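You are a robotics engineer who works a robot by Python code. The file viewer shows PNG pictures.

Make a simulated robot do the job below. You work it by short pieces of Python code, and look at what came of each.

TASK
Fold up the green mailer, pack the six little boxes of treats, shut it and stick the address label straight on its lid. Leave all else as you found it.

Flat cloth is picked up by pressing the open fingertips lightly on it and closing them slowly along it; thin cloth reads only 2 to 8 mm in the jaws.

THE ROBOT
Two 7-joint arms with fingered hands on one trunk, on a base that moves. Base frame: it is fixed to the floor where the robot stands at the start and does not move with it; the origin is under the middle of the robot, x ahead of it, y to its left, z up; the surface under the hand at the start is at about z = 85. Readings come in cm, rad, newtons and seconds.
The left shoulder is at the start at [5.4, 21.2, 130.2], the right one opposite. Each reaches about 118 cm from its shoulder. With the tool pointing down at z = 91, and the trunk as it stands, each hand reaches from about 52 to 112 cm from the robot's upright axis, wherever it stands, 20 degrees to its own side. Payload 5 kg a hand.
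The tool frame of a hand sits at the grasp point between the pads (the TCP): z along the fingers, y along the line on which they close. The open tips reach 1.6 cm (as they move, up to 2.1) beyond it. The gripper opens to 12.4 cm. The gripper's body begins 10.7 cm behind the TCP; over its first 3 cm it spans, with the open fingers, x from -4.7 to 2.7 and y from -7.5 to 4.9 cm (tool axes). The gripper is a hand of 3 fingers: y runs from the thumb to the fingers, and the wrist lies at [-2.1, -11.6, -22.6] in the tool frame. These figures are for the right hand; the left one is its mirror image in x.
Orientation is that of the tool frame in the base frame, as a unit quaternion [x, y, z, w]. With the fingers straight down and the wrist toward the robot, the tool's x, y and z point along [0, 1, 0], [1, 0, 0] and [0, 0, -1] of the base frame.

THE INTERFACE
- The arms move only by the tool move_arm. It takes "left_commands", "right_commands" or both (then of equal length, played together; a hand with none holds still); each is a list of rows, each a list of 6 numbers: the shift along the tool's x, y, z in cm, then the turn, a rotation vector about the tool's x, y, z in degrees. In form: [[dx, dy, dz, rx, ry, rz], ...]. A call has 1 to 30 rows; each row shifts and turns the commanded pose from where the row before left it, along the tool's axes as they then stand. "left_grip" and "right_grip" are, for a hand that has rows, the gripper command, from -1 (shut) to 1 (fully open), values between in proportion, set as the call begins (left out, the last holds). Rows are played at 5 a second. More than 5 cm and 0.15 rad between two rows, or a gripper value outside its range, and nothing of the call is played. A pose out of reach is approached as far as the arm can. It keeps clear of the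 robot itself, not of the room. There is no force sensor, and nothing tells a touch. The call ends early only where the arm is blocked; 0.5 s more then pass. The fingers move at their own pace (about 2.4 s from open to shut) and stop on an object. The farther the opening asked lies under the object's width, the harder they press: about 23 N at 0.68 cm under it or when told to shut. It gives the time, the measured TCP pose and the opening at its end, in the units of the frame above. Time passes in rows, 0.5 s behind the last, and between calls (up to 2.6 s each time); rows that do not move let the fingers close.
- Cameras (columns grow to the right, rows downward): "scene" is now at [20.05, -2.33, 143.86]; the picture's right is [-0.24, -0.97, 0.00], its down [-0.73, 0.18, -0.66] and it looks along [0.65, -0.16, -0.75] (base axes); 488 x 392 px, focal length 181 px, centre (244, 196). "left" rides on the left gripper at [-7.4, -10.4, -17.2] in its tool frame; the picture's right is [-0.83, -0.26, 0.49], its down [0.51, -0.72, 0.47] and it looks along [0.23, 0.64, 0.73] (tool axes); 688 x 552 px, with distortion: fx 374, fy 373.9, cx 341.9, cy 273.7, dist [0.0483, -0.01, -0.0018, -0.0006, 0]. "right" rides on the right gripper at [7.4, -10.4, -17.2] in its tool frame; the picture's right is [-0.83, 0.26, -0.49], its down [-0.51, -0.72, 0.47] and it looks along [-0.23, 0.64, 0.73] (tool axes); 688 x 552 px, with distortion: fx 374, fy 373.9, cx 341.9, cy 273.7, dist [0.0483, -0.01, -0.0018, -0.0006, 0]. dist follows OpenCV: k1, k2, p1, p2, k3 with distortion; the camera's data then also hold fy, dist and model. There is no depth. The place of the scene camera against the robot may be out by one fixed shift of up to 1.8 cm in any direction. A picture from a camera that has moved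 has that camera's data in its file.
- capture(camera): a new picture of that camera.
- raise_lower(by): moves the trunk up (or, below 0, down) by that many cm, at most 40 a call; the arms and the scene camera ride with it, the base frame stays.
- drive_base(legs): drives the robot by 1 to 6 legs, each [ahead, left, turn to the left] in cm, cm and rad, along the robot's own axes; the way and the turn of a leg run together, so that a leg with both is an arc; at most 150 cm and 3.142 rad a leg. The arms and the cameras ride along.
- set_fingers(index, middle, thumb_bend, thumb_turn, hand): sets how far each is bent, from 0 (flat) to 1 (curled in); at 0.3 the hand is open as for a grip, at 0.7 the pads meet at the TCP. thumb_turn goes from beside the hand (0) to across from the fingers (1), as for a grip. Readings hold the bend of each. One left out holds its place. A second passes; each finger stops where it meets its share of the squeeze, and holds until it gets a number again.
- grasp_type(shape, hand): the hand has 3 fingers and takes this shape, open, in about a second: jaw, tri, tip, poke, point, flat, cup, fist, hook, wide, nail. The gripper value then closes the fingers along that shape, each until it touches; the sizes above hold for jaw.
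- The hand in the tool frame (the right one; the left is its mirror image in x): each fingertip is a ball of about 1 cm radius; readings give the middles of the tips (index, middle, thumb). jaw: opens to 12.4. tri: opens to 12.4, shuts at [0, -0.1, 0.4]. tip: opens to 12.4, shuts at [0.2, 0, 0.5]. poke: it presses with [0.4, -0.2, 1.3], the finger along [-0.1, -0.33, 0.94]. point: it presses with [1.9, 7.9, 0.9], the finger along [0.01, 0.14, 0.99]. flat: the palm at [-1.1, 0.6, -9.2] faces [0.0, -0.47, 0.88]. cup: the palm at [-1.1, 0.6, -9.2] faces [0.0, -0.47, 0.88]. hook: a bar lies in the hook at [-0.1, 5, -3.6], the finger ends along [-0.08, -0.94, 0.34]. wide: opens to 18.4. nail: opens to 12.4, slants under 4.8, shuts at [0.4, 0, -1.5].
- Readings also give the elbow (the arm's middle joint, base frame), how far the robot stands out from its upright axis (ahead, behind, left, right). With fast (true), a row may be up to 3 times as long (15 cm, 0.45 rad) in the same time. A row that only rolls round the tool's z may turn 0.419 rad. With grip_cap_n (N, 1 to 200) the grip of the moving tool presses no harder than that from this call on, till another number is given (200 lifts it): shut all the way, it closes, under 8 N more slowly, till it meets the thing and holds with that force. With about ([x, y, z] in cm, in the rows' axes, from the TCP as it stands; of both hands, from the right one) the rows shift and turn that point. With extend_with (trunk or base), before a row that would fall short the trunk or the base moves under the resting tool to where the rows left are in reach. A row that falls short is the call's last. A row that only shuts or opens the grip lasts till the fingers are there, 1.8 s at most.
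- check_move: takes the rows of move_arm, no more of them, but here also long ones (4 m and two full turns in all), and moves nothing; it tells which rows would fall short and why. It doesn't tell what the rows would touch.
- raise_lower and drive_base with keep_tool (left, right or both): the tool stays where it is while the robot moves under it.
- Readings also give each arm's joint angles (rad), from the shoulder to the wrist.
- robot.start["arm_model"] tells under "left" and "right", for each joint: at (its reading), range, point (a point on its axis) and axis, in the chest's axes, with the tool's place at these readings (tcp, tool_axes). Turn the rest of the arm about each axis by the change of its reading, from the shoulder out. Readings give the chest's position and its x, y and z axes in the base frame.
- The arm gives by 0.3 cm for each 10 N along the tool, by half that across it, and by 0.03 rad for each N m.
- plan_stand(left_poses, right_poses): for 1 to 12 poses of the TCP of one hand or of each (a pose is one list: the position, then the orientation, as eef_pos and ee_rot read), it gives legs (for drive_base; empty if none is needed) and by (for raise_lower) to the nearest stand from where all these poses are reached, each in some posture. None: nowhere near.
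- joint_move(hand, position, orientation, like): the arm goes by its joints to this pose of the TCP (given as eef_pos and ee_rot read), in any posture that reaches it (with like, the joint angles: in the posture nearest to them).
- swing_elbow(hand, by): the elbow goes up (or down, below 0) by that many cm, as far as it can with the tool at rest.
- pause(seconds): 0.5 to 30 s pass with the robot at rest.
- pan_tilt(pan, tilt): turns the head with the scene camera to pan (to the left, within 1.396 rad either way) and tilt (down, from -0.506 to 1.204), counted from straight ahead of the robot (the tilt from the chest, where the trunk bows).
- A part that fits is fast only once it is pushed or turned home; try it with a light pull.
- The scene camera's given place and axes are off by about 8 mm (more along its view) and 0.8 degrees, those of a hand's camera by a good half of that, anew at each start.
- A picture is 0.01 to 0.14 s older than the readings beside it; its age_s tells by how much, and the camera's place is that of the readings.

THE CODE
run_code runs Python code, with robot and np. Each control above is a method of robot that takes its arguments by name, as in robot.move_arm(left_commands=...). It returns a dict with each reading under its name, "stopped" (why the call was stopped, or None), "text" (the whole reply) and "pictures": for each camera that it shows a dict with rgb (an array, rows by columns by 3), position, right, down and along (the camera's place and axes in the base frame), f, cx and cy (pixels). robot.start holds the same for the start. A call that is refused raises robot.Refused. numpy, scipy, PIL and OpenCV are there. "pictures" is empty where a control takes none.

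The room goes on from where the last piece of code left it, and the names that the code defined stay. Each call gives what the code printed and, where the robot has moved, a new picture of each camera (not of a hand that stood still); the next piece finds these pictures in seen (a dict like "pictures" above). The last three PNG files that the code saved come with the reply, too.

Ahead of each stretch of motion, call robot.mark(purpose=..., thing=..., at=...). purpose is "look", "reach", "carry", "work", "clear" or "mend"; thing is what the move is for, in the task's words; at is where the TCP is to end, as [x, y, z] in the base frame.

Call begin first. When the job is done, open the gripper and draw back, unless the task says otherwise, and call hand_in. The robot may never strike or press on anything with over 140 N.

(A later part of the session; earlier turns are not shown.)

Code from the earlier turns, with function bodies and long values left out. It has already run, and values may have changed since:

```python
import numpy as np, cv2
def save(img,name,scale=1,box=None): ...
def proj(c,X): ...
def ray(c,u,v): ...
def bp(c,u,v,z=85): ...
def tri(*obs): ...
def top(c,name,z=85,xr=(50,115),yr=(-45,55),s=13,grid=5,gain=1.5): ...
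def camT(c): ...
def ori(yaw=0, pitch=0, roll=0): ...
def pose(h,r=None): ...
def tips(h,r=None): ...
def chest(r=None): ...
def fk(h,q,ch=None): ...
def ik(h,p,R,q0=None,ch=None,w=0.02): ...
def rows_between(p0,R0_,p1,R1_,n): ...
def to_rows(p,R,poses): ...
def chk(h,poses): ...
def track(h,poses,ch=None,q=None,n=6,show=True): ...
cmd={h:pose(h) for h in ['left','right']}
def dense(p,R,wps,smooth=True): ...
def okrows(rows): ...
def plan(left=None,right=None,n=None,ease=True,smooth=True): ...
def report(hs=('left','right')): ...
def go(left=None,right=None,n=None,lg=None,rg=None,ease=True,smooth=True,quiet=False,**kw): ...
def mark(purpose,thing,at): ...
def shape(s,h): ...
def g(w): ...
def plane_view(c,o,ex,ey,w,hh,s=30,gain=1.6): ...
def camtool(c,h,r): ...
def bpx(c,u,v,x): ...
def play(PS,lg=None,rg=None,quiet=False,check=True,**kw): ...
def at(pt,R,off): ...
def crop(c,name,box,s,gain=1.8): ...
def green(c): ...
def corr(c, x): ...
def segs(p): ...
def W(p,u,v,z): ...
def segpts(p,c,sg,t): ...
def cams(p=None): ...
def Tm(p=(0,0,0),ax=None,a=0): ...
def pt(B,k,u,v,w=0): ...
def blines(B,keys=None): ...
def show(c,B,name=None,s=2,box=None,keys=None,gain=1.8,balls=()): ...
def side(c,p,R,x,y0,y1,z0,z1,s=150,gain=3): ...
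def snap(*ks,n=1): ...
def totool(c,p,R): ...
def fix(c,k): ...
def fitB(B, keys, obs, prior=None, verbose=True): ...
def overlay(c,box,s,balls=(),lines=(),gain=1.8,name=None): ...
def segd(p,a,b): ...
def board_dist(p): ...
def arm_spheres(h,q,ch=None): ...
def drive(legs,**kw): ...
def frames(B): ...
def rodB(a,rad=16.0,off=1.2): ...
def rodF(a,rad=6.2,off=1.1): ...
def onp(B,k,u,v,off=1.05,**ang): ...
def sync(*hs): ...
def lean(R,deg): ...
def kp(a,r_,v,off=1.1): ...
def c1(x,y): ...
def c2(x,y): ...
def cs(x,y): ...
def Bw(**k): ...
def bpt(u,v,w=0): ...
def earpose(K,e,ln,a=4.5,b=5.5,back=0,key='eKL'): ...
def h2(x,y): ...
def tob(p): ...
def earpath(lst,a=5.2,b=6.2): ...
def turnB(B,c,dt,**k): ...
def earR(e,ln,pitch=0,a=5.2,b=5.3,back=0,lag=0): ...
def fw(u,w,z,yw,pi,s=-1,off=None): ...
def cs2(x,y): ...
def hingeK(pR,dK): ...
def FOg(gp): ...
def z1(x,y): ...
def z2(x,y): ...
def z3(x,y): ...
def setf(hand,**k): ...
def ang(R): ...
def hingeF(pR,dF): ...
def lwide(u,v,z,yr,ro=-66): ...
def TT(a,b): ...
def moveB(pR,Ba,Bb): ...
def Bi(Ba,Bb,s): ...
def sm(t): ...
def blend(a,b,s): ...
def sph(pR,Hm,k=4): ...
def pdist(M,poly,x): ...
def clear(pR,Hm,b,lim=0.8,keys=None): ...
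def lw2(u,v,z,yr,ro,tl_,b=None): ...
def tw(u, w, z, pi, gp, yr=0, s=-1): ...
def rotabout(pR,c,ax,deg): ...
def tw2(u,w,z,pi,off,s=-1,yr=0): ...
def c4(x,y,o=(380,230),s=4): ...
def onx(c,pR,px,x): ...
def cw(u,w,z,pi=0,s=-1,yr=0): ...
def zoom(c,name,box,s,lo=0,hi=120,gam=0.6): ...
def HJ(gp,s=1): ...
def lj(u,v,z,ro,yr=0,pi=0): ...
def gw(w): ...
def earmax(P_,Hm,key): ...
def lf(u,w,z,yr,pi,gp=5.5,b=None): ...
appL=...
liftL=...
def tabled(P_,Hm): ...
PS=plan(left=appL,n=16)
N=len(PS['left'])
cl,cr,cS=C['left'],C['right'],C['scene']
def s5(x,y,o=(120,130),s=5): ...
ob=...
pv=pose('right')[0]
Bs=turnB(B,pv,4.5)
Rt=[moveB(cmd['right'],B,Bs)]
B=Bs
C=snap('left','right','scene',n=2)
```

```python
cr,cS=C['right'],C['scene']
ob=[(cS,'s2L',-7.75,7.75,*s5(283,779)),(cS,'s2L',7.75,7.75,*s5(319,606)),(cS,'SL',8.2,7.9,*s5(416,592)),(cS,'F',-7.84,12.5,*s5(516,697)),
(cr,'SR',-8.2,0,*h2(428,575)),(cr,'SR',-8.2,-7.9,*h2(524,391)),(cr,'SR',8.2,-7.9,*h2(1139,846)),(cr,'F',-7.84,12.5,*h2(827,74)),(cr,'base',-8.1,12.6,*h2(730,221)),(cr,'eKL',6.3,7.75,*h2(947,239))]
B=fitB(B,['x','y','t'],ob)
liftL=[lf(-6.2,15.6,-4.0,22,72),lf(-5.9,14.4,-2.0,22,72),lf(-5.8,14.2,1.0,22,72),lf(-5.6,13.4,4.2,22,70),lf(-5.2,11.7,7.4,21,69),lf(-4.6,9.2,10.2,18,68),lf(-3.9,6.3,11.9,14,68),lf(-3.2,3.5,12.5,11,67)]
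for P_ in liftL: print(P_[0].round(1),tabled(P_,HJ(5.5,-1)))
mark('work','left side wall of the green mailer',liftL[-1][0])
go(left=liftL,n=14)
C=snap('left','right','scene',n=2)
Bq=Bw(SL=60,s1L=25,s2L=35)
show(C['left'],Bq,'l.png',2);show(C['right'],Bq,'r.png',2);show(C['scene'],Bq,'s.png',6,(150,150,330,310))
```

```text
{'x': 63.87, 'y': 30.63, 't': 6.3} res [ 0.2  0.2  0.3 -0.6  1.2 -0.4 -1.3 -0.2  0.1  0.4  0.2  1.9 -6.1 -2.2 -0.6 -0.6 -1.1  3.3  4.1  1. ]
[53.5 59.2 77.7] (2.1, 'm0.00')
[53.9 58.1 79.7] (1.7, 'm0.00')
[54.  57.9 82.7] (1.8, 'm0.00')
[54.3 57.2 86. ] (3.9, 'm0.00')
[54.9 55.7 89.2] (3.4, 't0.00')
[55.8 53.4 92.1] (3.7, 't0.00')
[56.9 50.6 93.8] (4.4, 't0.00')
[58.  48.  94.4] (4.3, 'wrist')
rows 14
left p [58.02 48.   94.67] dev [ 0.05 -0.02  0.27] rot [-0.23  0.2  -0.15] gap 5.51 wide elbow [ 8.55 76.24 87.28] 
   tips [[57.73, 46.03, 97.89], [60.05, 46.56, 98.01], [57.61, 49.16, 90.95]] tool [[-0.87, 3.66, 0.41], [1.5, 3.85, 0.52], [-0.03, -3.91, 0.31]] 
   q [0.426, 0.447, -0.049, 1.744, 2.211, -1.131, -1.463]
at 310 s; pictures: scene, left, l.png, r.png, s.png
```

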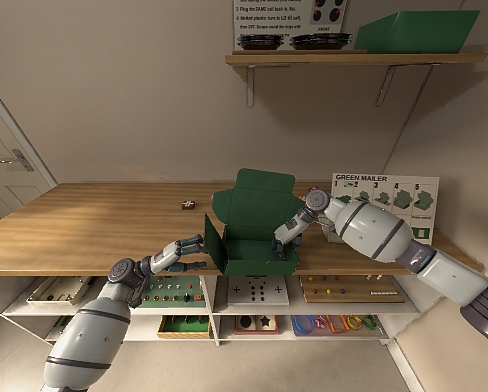

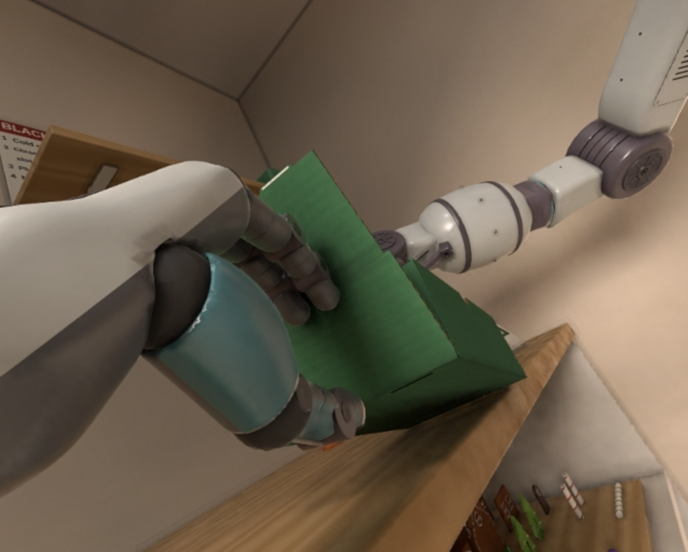

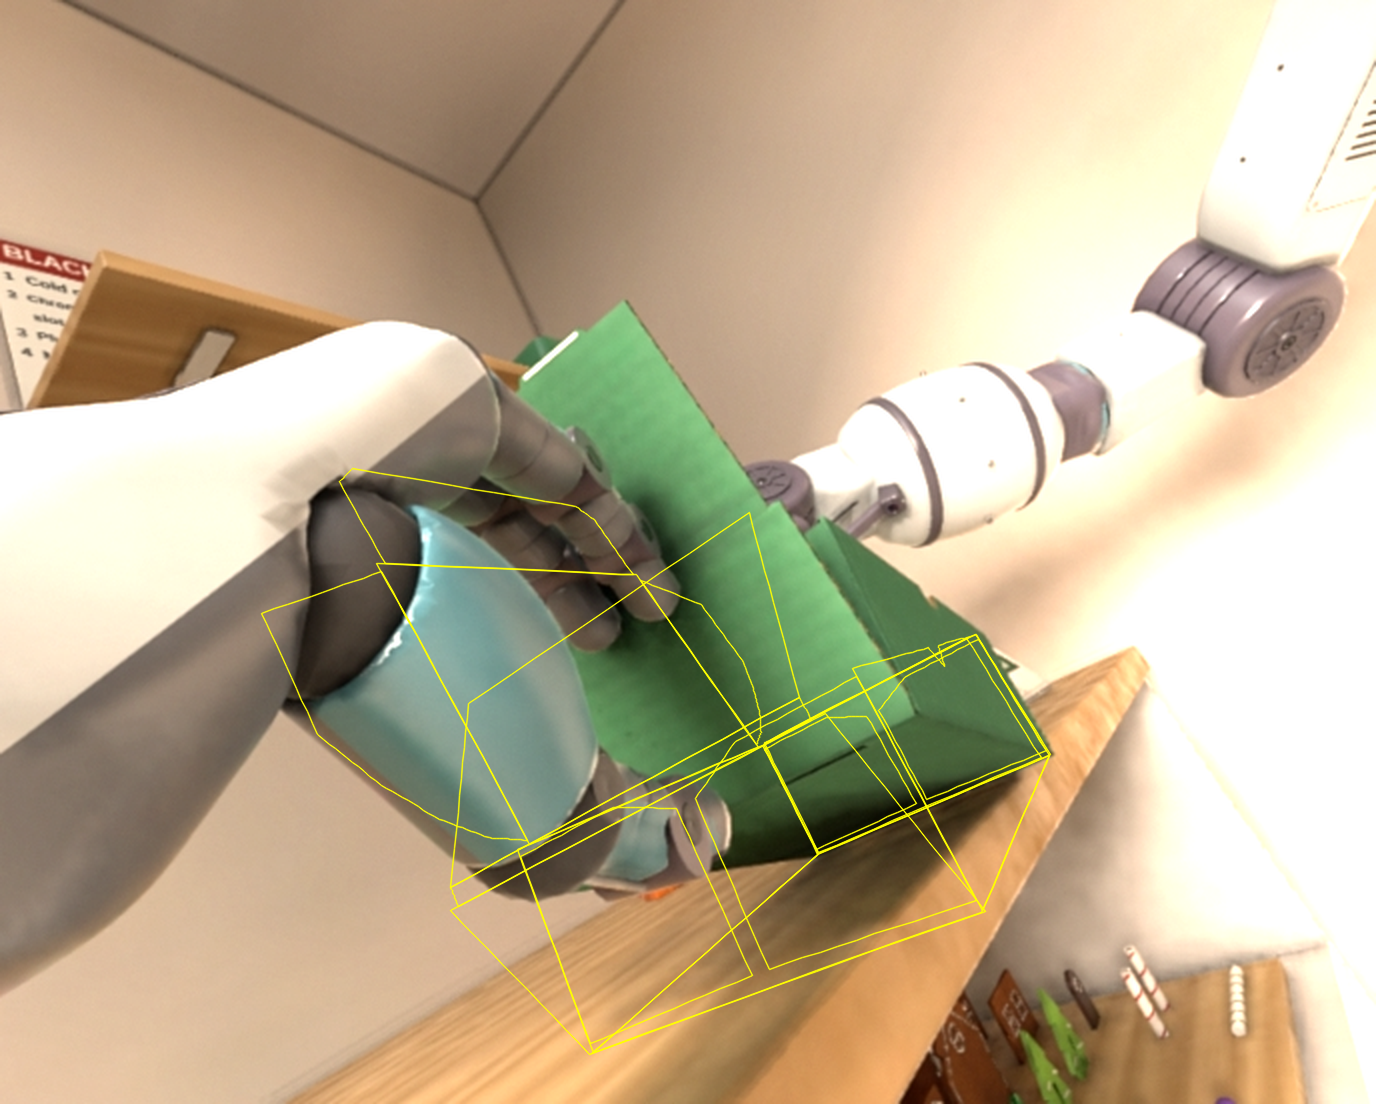

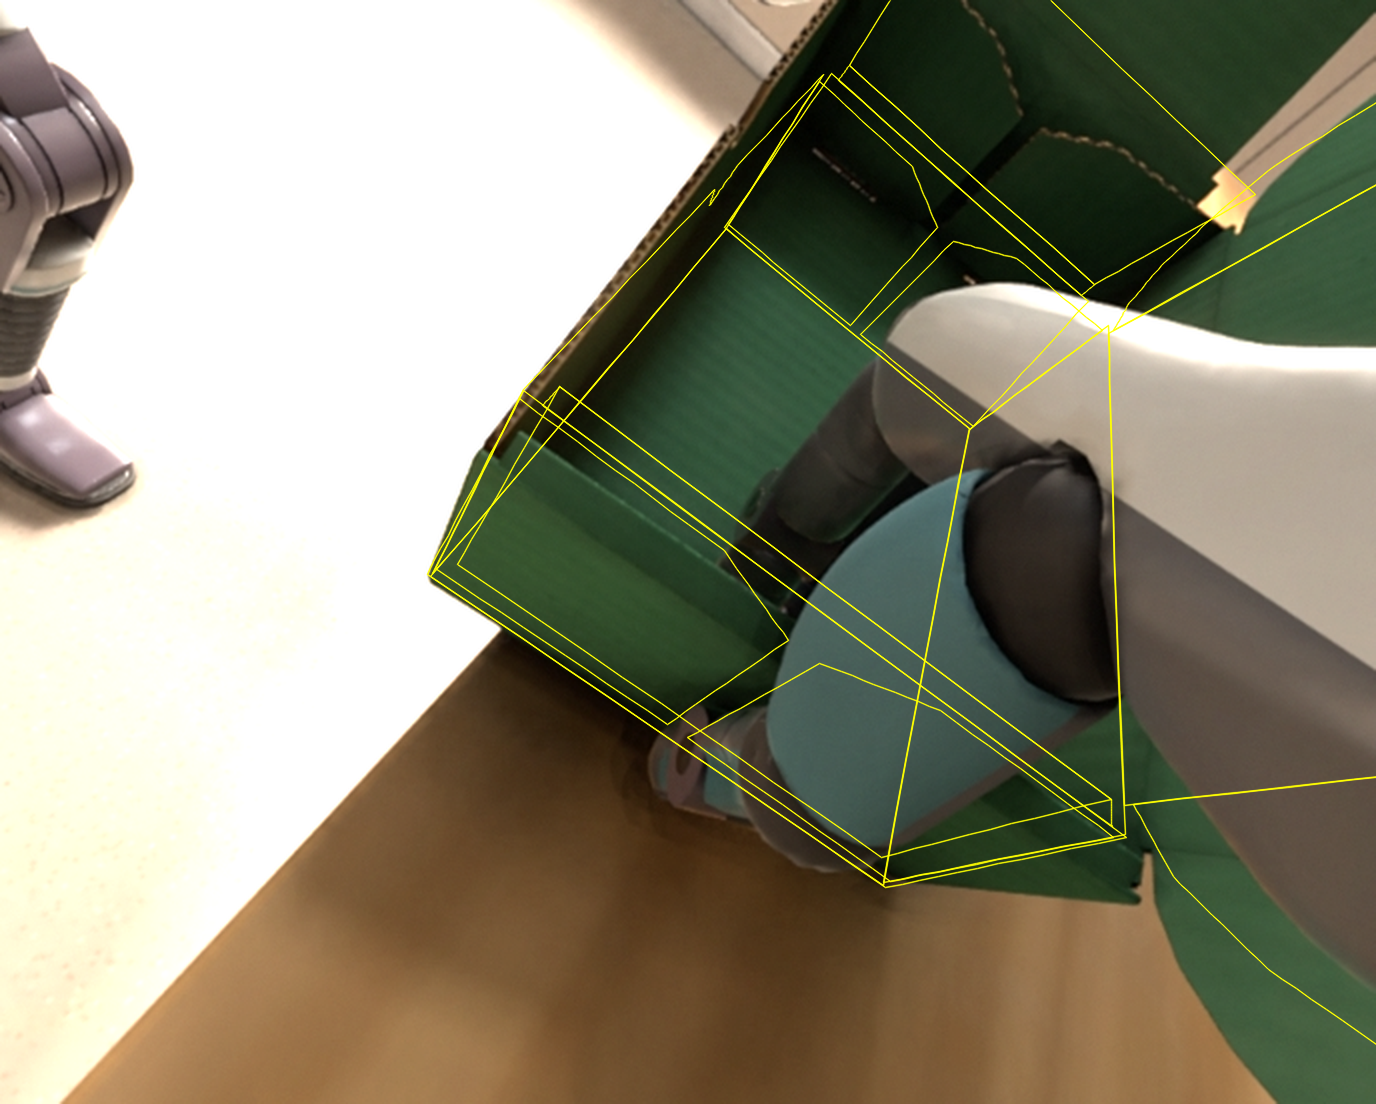

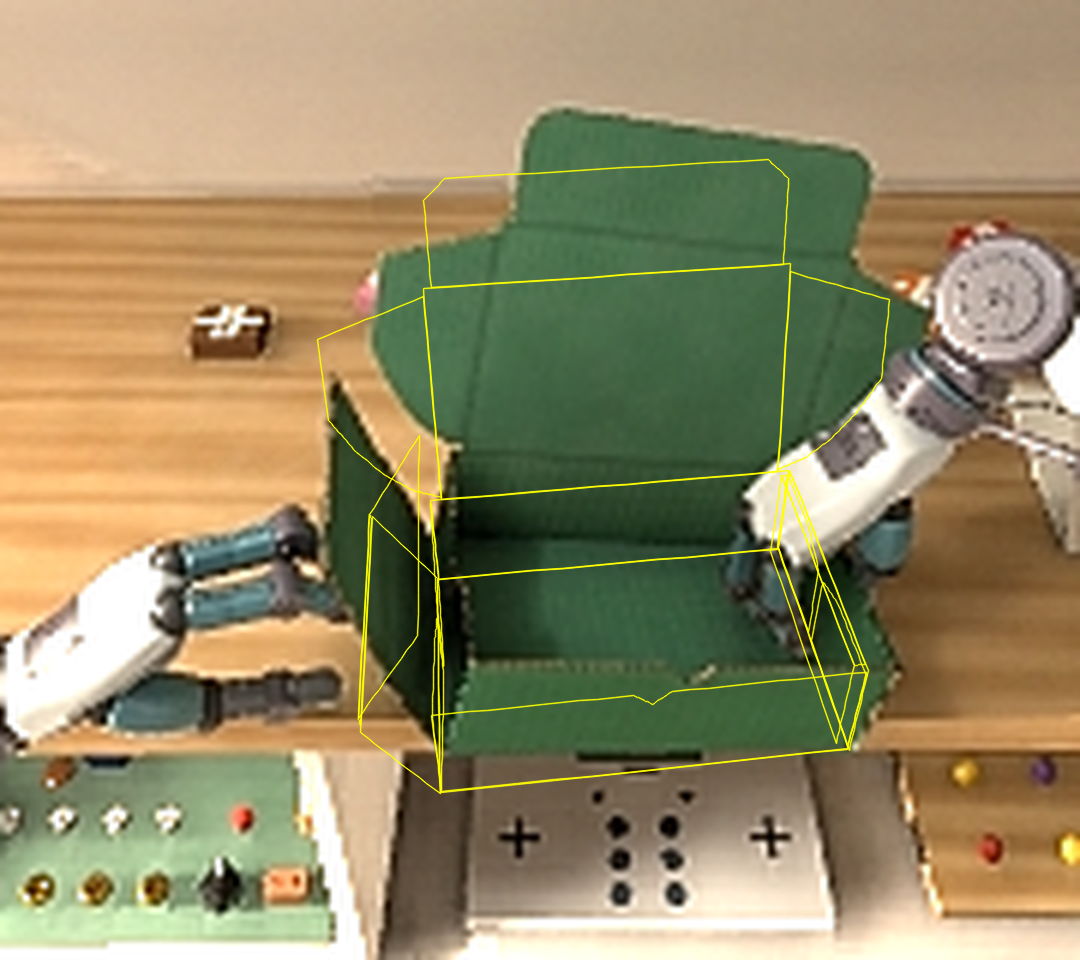

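```python
cl,cr,cS=C['left'],C['right'],C['scene']
s6=lambda x,y:s5(x,y,(150,150),6)
ob=[(cl,'base',-8.1,12.6,*h2(915,713)),(cl,'SL',-8.2,7.9,*h2(779,503)),(cl,'s2L',-7.75,7.75,*h2(626,300)),(cl,'F',-7.84,12.5,*h2(824,519)),(cl,'SR',-8.2,0,*h2(1052,757)),
(cr,'SR',-8.2,0,*h2(430,578)),(cr,'SR',-8.2,-7.9,*h2(482,451)),(cr,'SR',8.2,-7.9,*h2(1139,902)),(cr,'SL',8.2,7.9,*h2(1212,180)),(cr,'eKL',6.3,7.75,*h2(1043,131)),(cr,'eFL',-6.3,7.75,*h2(1020,116)),(cr,'Lid',0,11.75,*h2(1242,233)),
(cS,'s2L',7.75,7.75,*s6(333,372)),(cS,'F',-7.84,12.5,*s6(470,662))]
Bflat=dict(B)
Bq=fitB(Bw(roll=12,z=87.8,SL=75,s1L=5,s2L=5),['x','y','z','t','roll','pitch','SL','s1L','s2L','eFL','eKL'],ob)
M=frames(Bq)
for t in tips('left'): print(tob(t).round(2),(np.linalg.inv(M['s2L'])@np.r_[t,1])[:3].round(2),(np.linalg.inv(M['SL'])@np.r_[t,1])[:3].round(2))
print([pt(Bq,'base',u,v).round(2) for u in(-8.1,8.1) for v in (-12.6,12.6)])
show(cl,Bq,'l.png',2);show(cr,Bq,'r.png',2)
```

```text
{'x': 63.49, 'y': 30.43, 'z': 88.35, 't': 8.69, 'roll': 12.98, 'pitch': -0.57, 'SL': 56.78, 's1L': -35.62, 's2L': 40.55, 'eFL': 98.31, 'eKL': 96.23} res [-1.9 -0.8 -0.1  2.1  0.7 -0.5 -1.8 -0.8 -2.5 -2.1  0.1  0.4 -3.   1.2  0.3 -4.   0.7  0.2  0.3  0.1  0.2  0.2 -4.   0.5 -1.5 -0.4  0.6  0.1]
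[-4.4  15.98 12.69] [-3.24 -0.77 -0.93] [-3.24  7.78 -1.4 ]
[-2.04 16.26 12.81] [-0.87 -0.63 -1.08] [-0.87  7.94 -1.53]
[-4.18 19.11  5.75] [-2.95 -6.64 -5.77] [-2.95  2.35 -6.73]
[array([57.37, 17.08, 85.36]), array([53.6 , 41.34, 91.02]), array([73.38, 19.52, 85.52]), array([69.61, 43.79, 91.18])]
at 310 s; pictures: l.png, r.png
```

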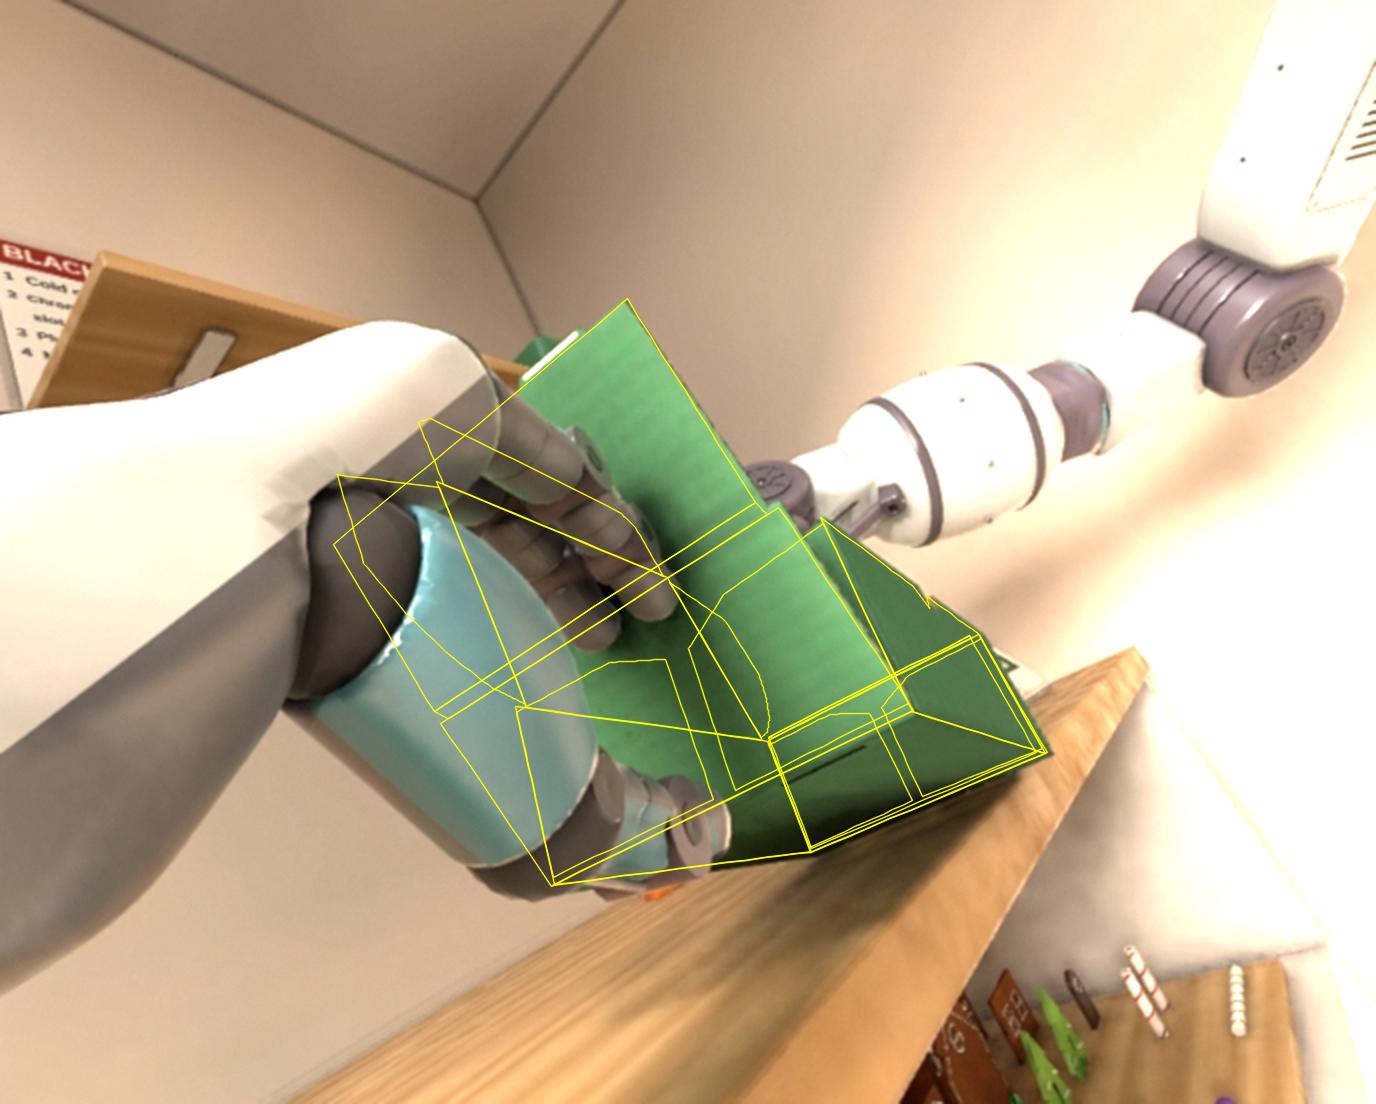

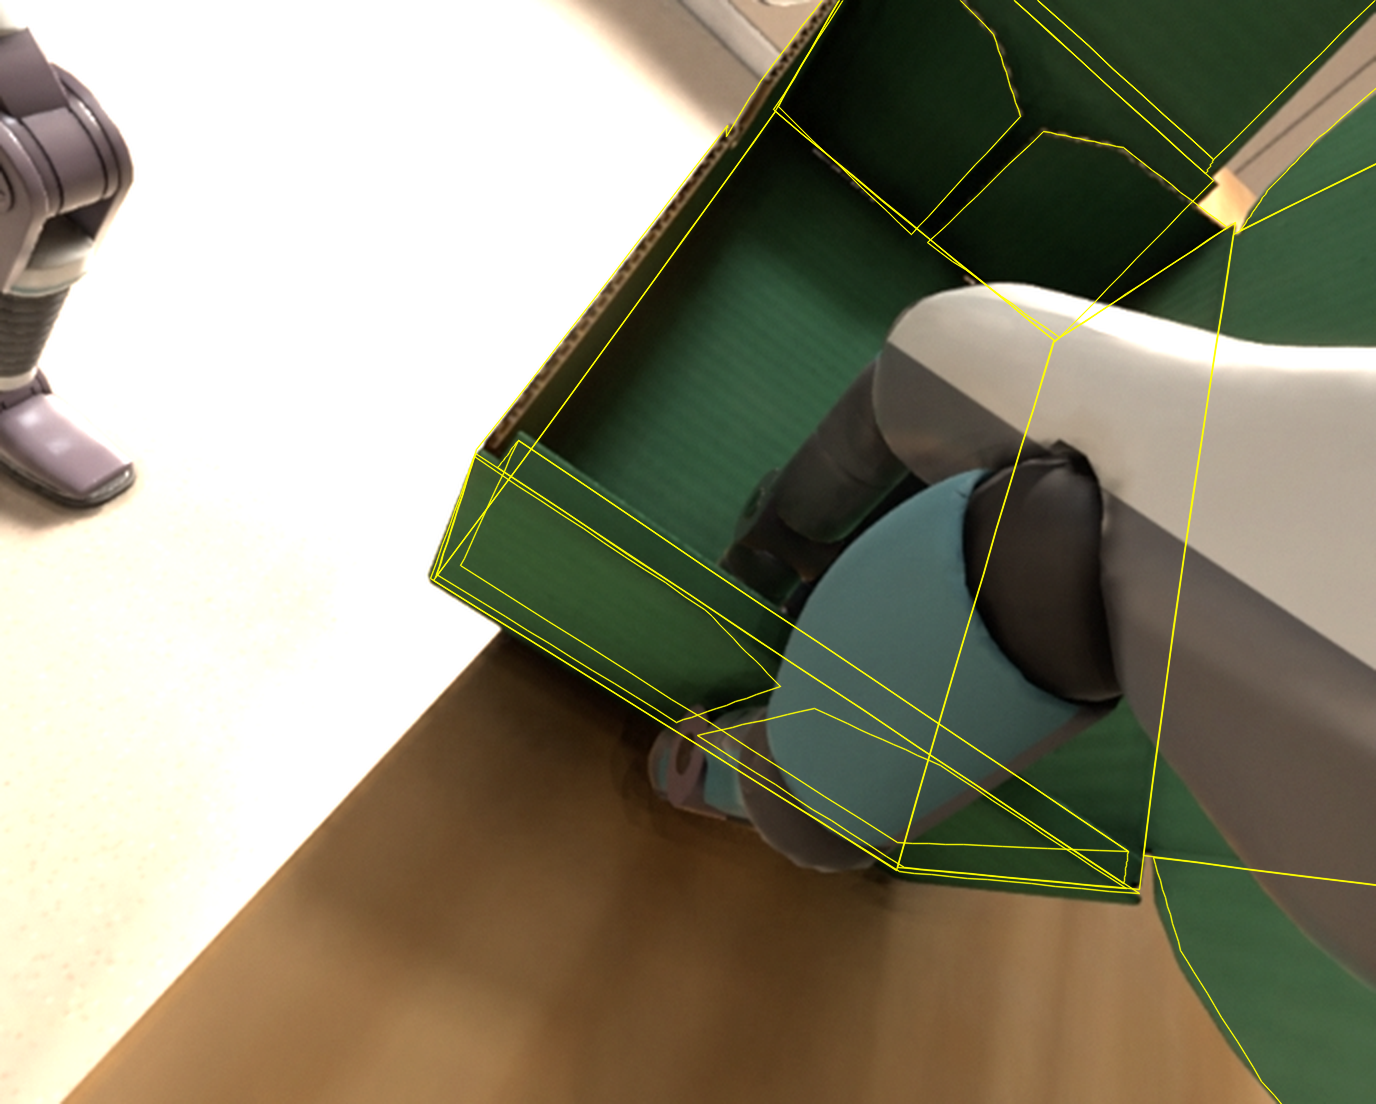

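```python
B=Bw(x=63.47,y=30.76,t=8.67,eFL=97,eKL=96)
Wl=[lf(-1.8,7,11.3,9,66),lf(-1.0,10.4,10.0,8,65)]
for P_ in Wl: print(P_[0].round(1),tabled(P_,HJ(5.5,-1)))
mark('mend','left side wall of the green mailer',Wl[-1][0])
go(left=Wl,n=6)
C=snap('left','right','scene',n=2)
Bq=Bw(SL=47,s1L=3,s2L=4)
show(C['left'],Bq,'l.png',2);show(C['right'],Bq,'r.png',2);show(C['scene'],Bq,'s.png',6,(150,150,330,310))
```

```text
[57.8 51.7 93.2] (3.7, 't0.00')
[58.1 55.2 92. ] (2.4, 't0.00')
rows 6
left p [57.92 55.09 92.26] dev [-0.14 -0.12  0.29] rot [-0.34  0.25  0.17] gap 5.48 wide elbow [ 8.67 79.3  89.06] 
   tips [[57.68, 52.95, 95.46], [59.95, 53.59, 95.45], [57.48, 56.38, 88.58]] tool [[-0.87, 3.73, 0.46], [1.49, 3.75, 0.5], [-0.03, -3.91, 0.31]] 
   q [0.426, 0.518, 0.002, 1.642, 2.278, -1.236, -1.508]
at 311 s; pictures: scene, left, l.png, r.png, s.png
```

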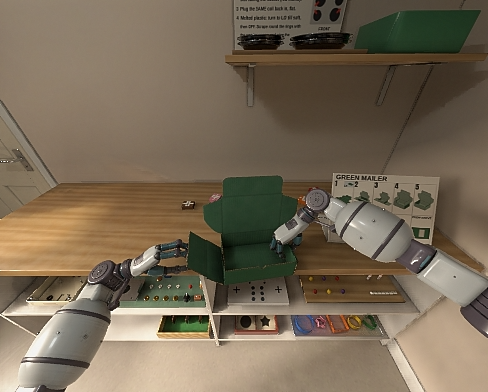

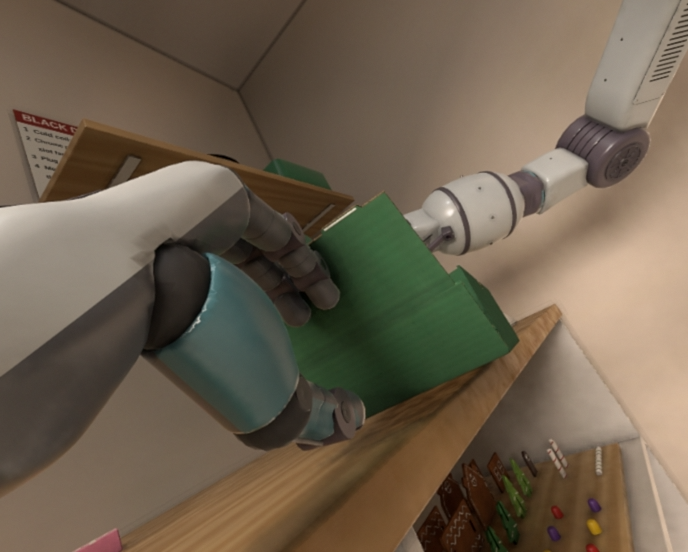

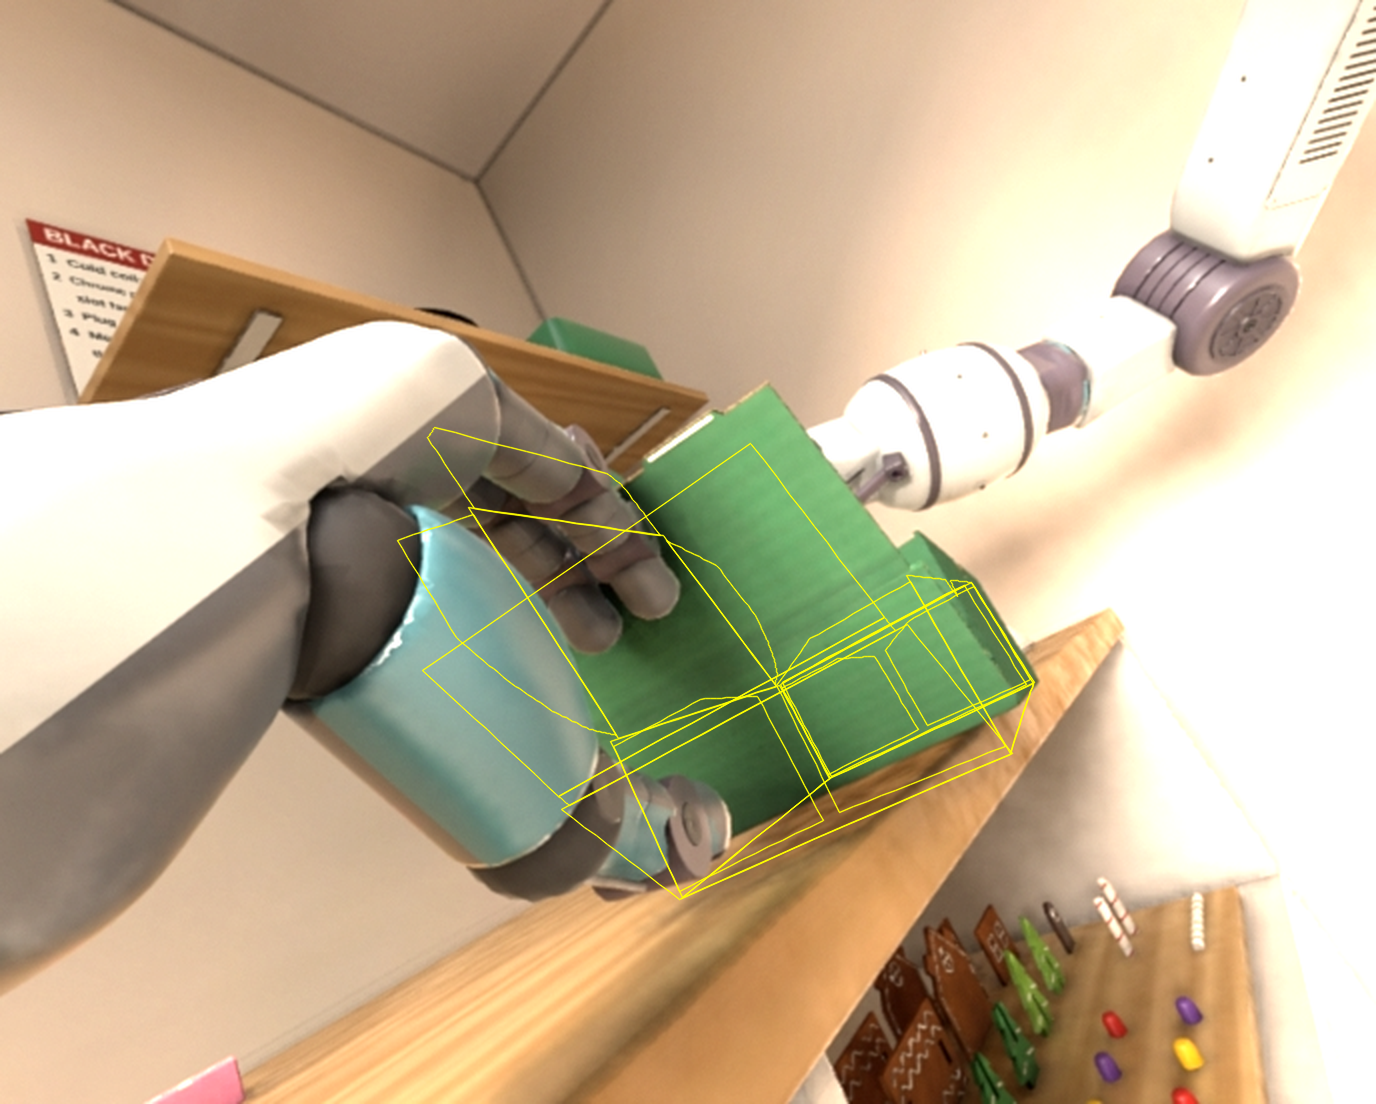

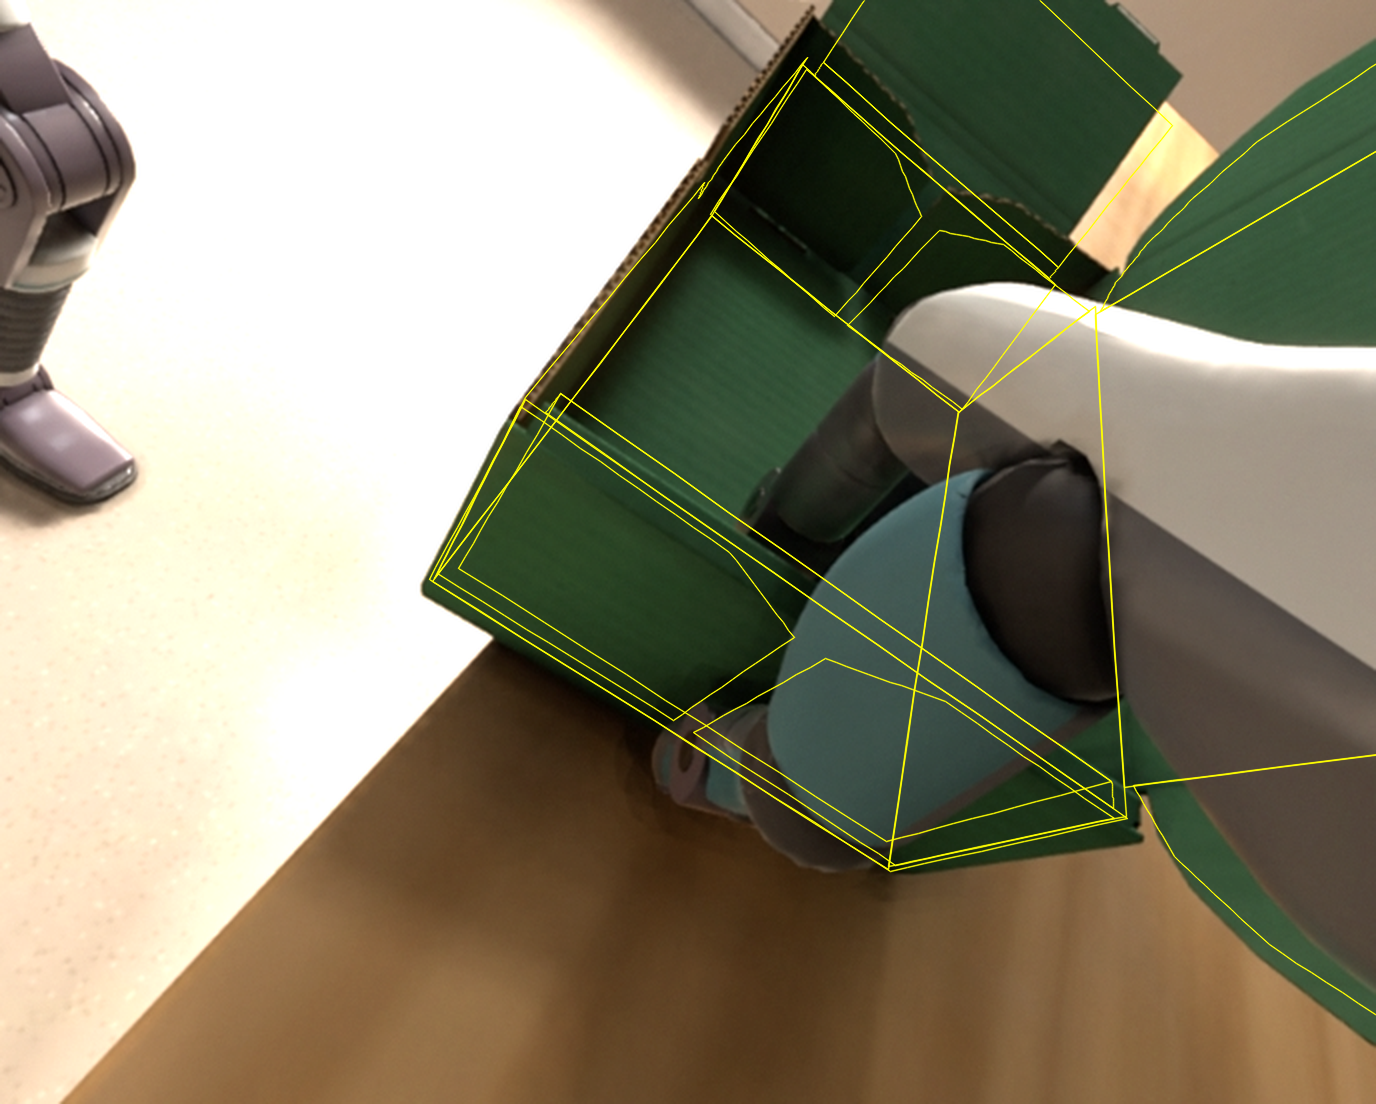

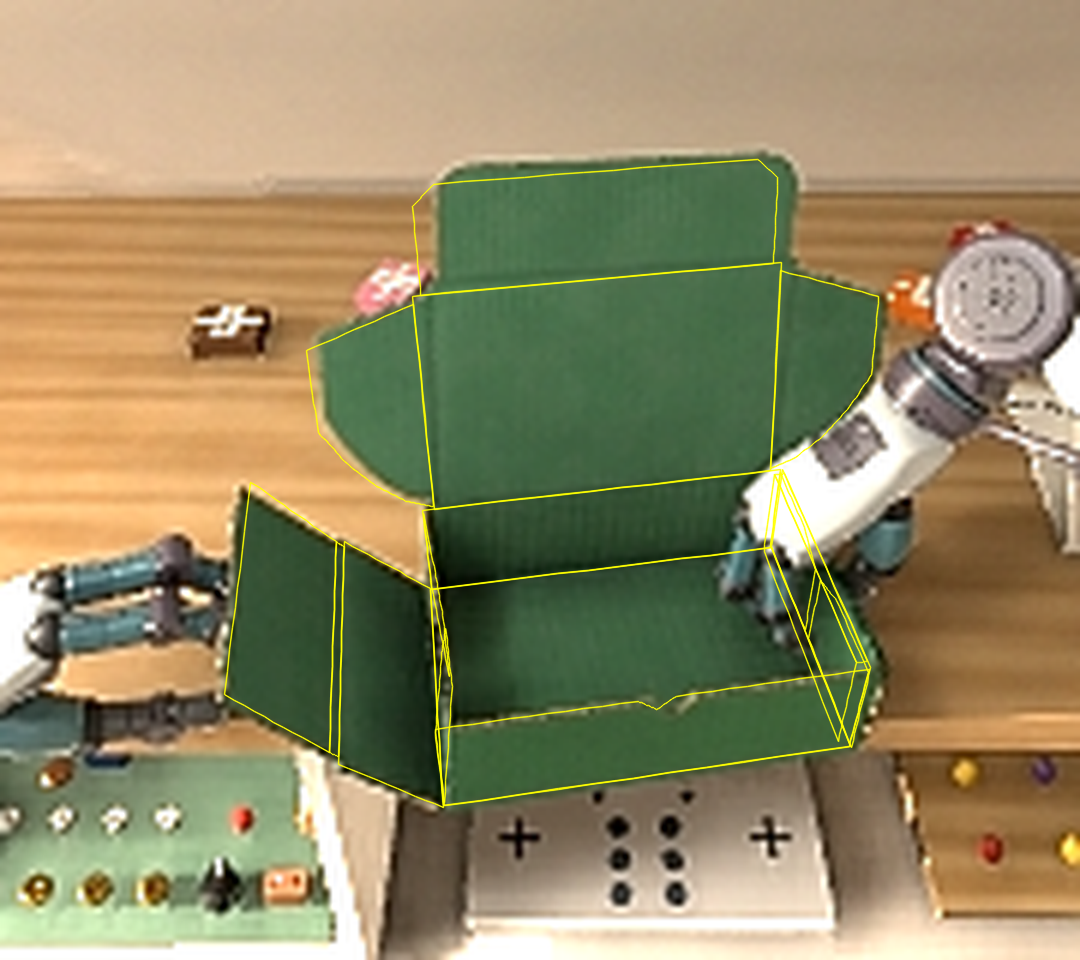

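```python
Wl=[lf(-0.9,8.7,10.0,7,64),lf(-0.8,6.3,11.1,5,63),lf(-0.7,3.8,11.7,3,61),lf(-0.6,1.2,11.8,2,59)]
for P_ in Wl: print(P_[0].round(1),tabled(P_,HJ(5.5,-1)))
mark('work','left side wall of the green mailer',Wl[-1][0])
go(left=Wl,n=7)
C=snap('left','right','scene',n=2)
Bq=Bw(SL=82,s1L=10,s2L=12)
show(C['left'],Bq,'l.png',2);show(C['right'],Bq,'r.png',2);show(C['scene'],Bq,'s.png',6,(150,150,330,310))
```

```text
[58.4 53.6 92. ] (2.4, 't0.00')
[58.9 51.3 93.1] (3.3, 'wrist')
[59.5 49.  93.8] (4.2, 't0.00')
[60.  46.6 94. ] (4.4, 't0.00')
rows 7
left p [60.02 46.54 94.41] dev [ 0.04 -0.05  0.41] rot [-0.05 -0.18 -0.35] gap 5.52 wide elbow [14.11 78.34 89.71] 
   tips [[59.53, 44.12, 97.38], [61.9, 44.48, 97.37], [59.69, 48.25, 90.9]] tool [[-0.9, 3.73, 0.44], [1.49, 3.75, 0.5], [-0.03, -3.91, 0.31]] 
   q [0.56, 0.511, -0.166, 1.686, 2.143, -1.182, -1.389]
at 313 s; pictures: scene, left, l.png, r.png, s.png
```

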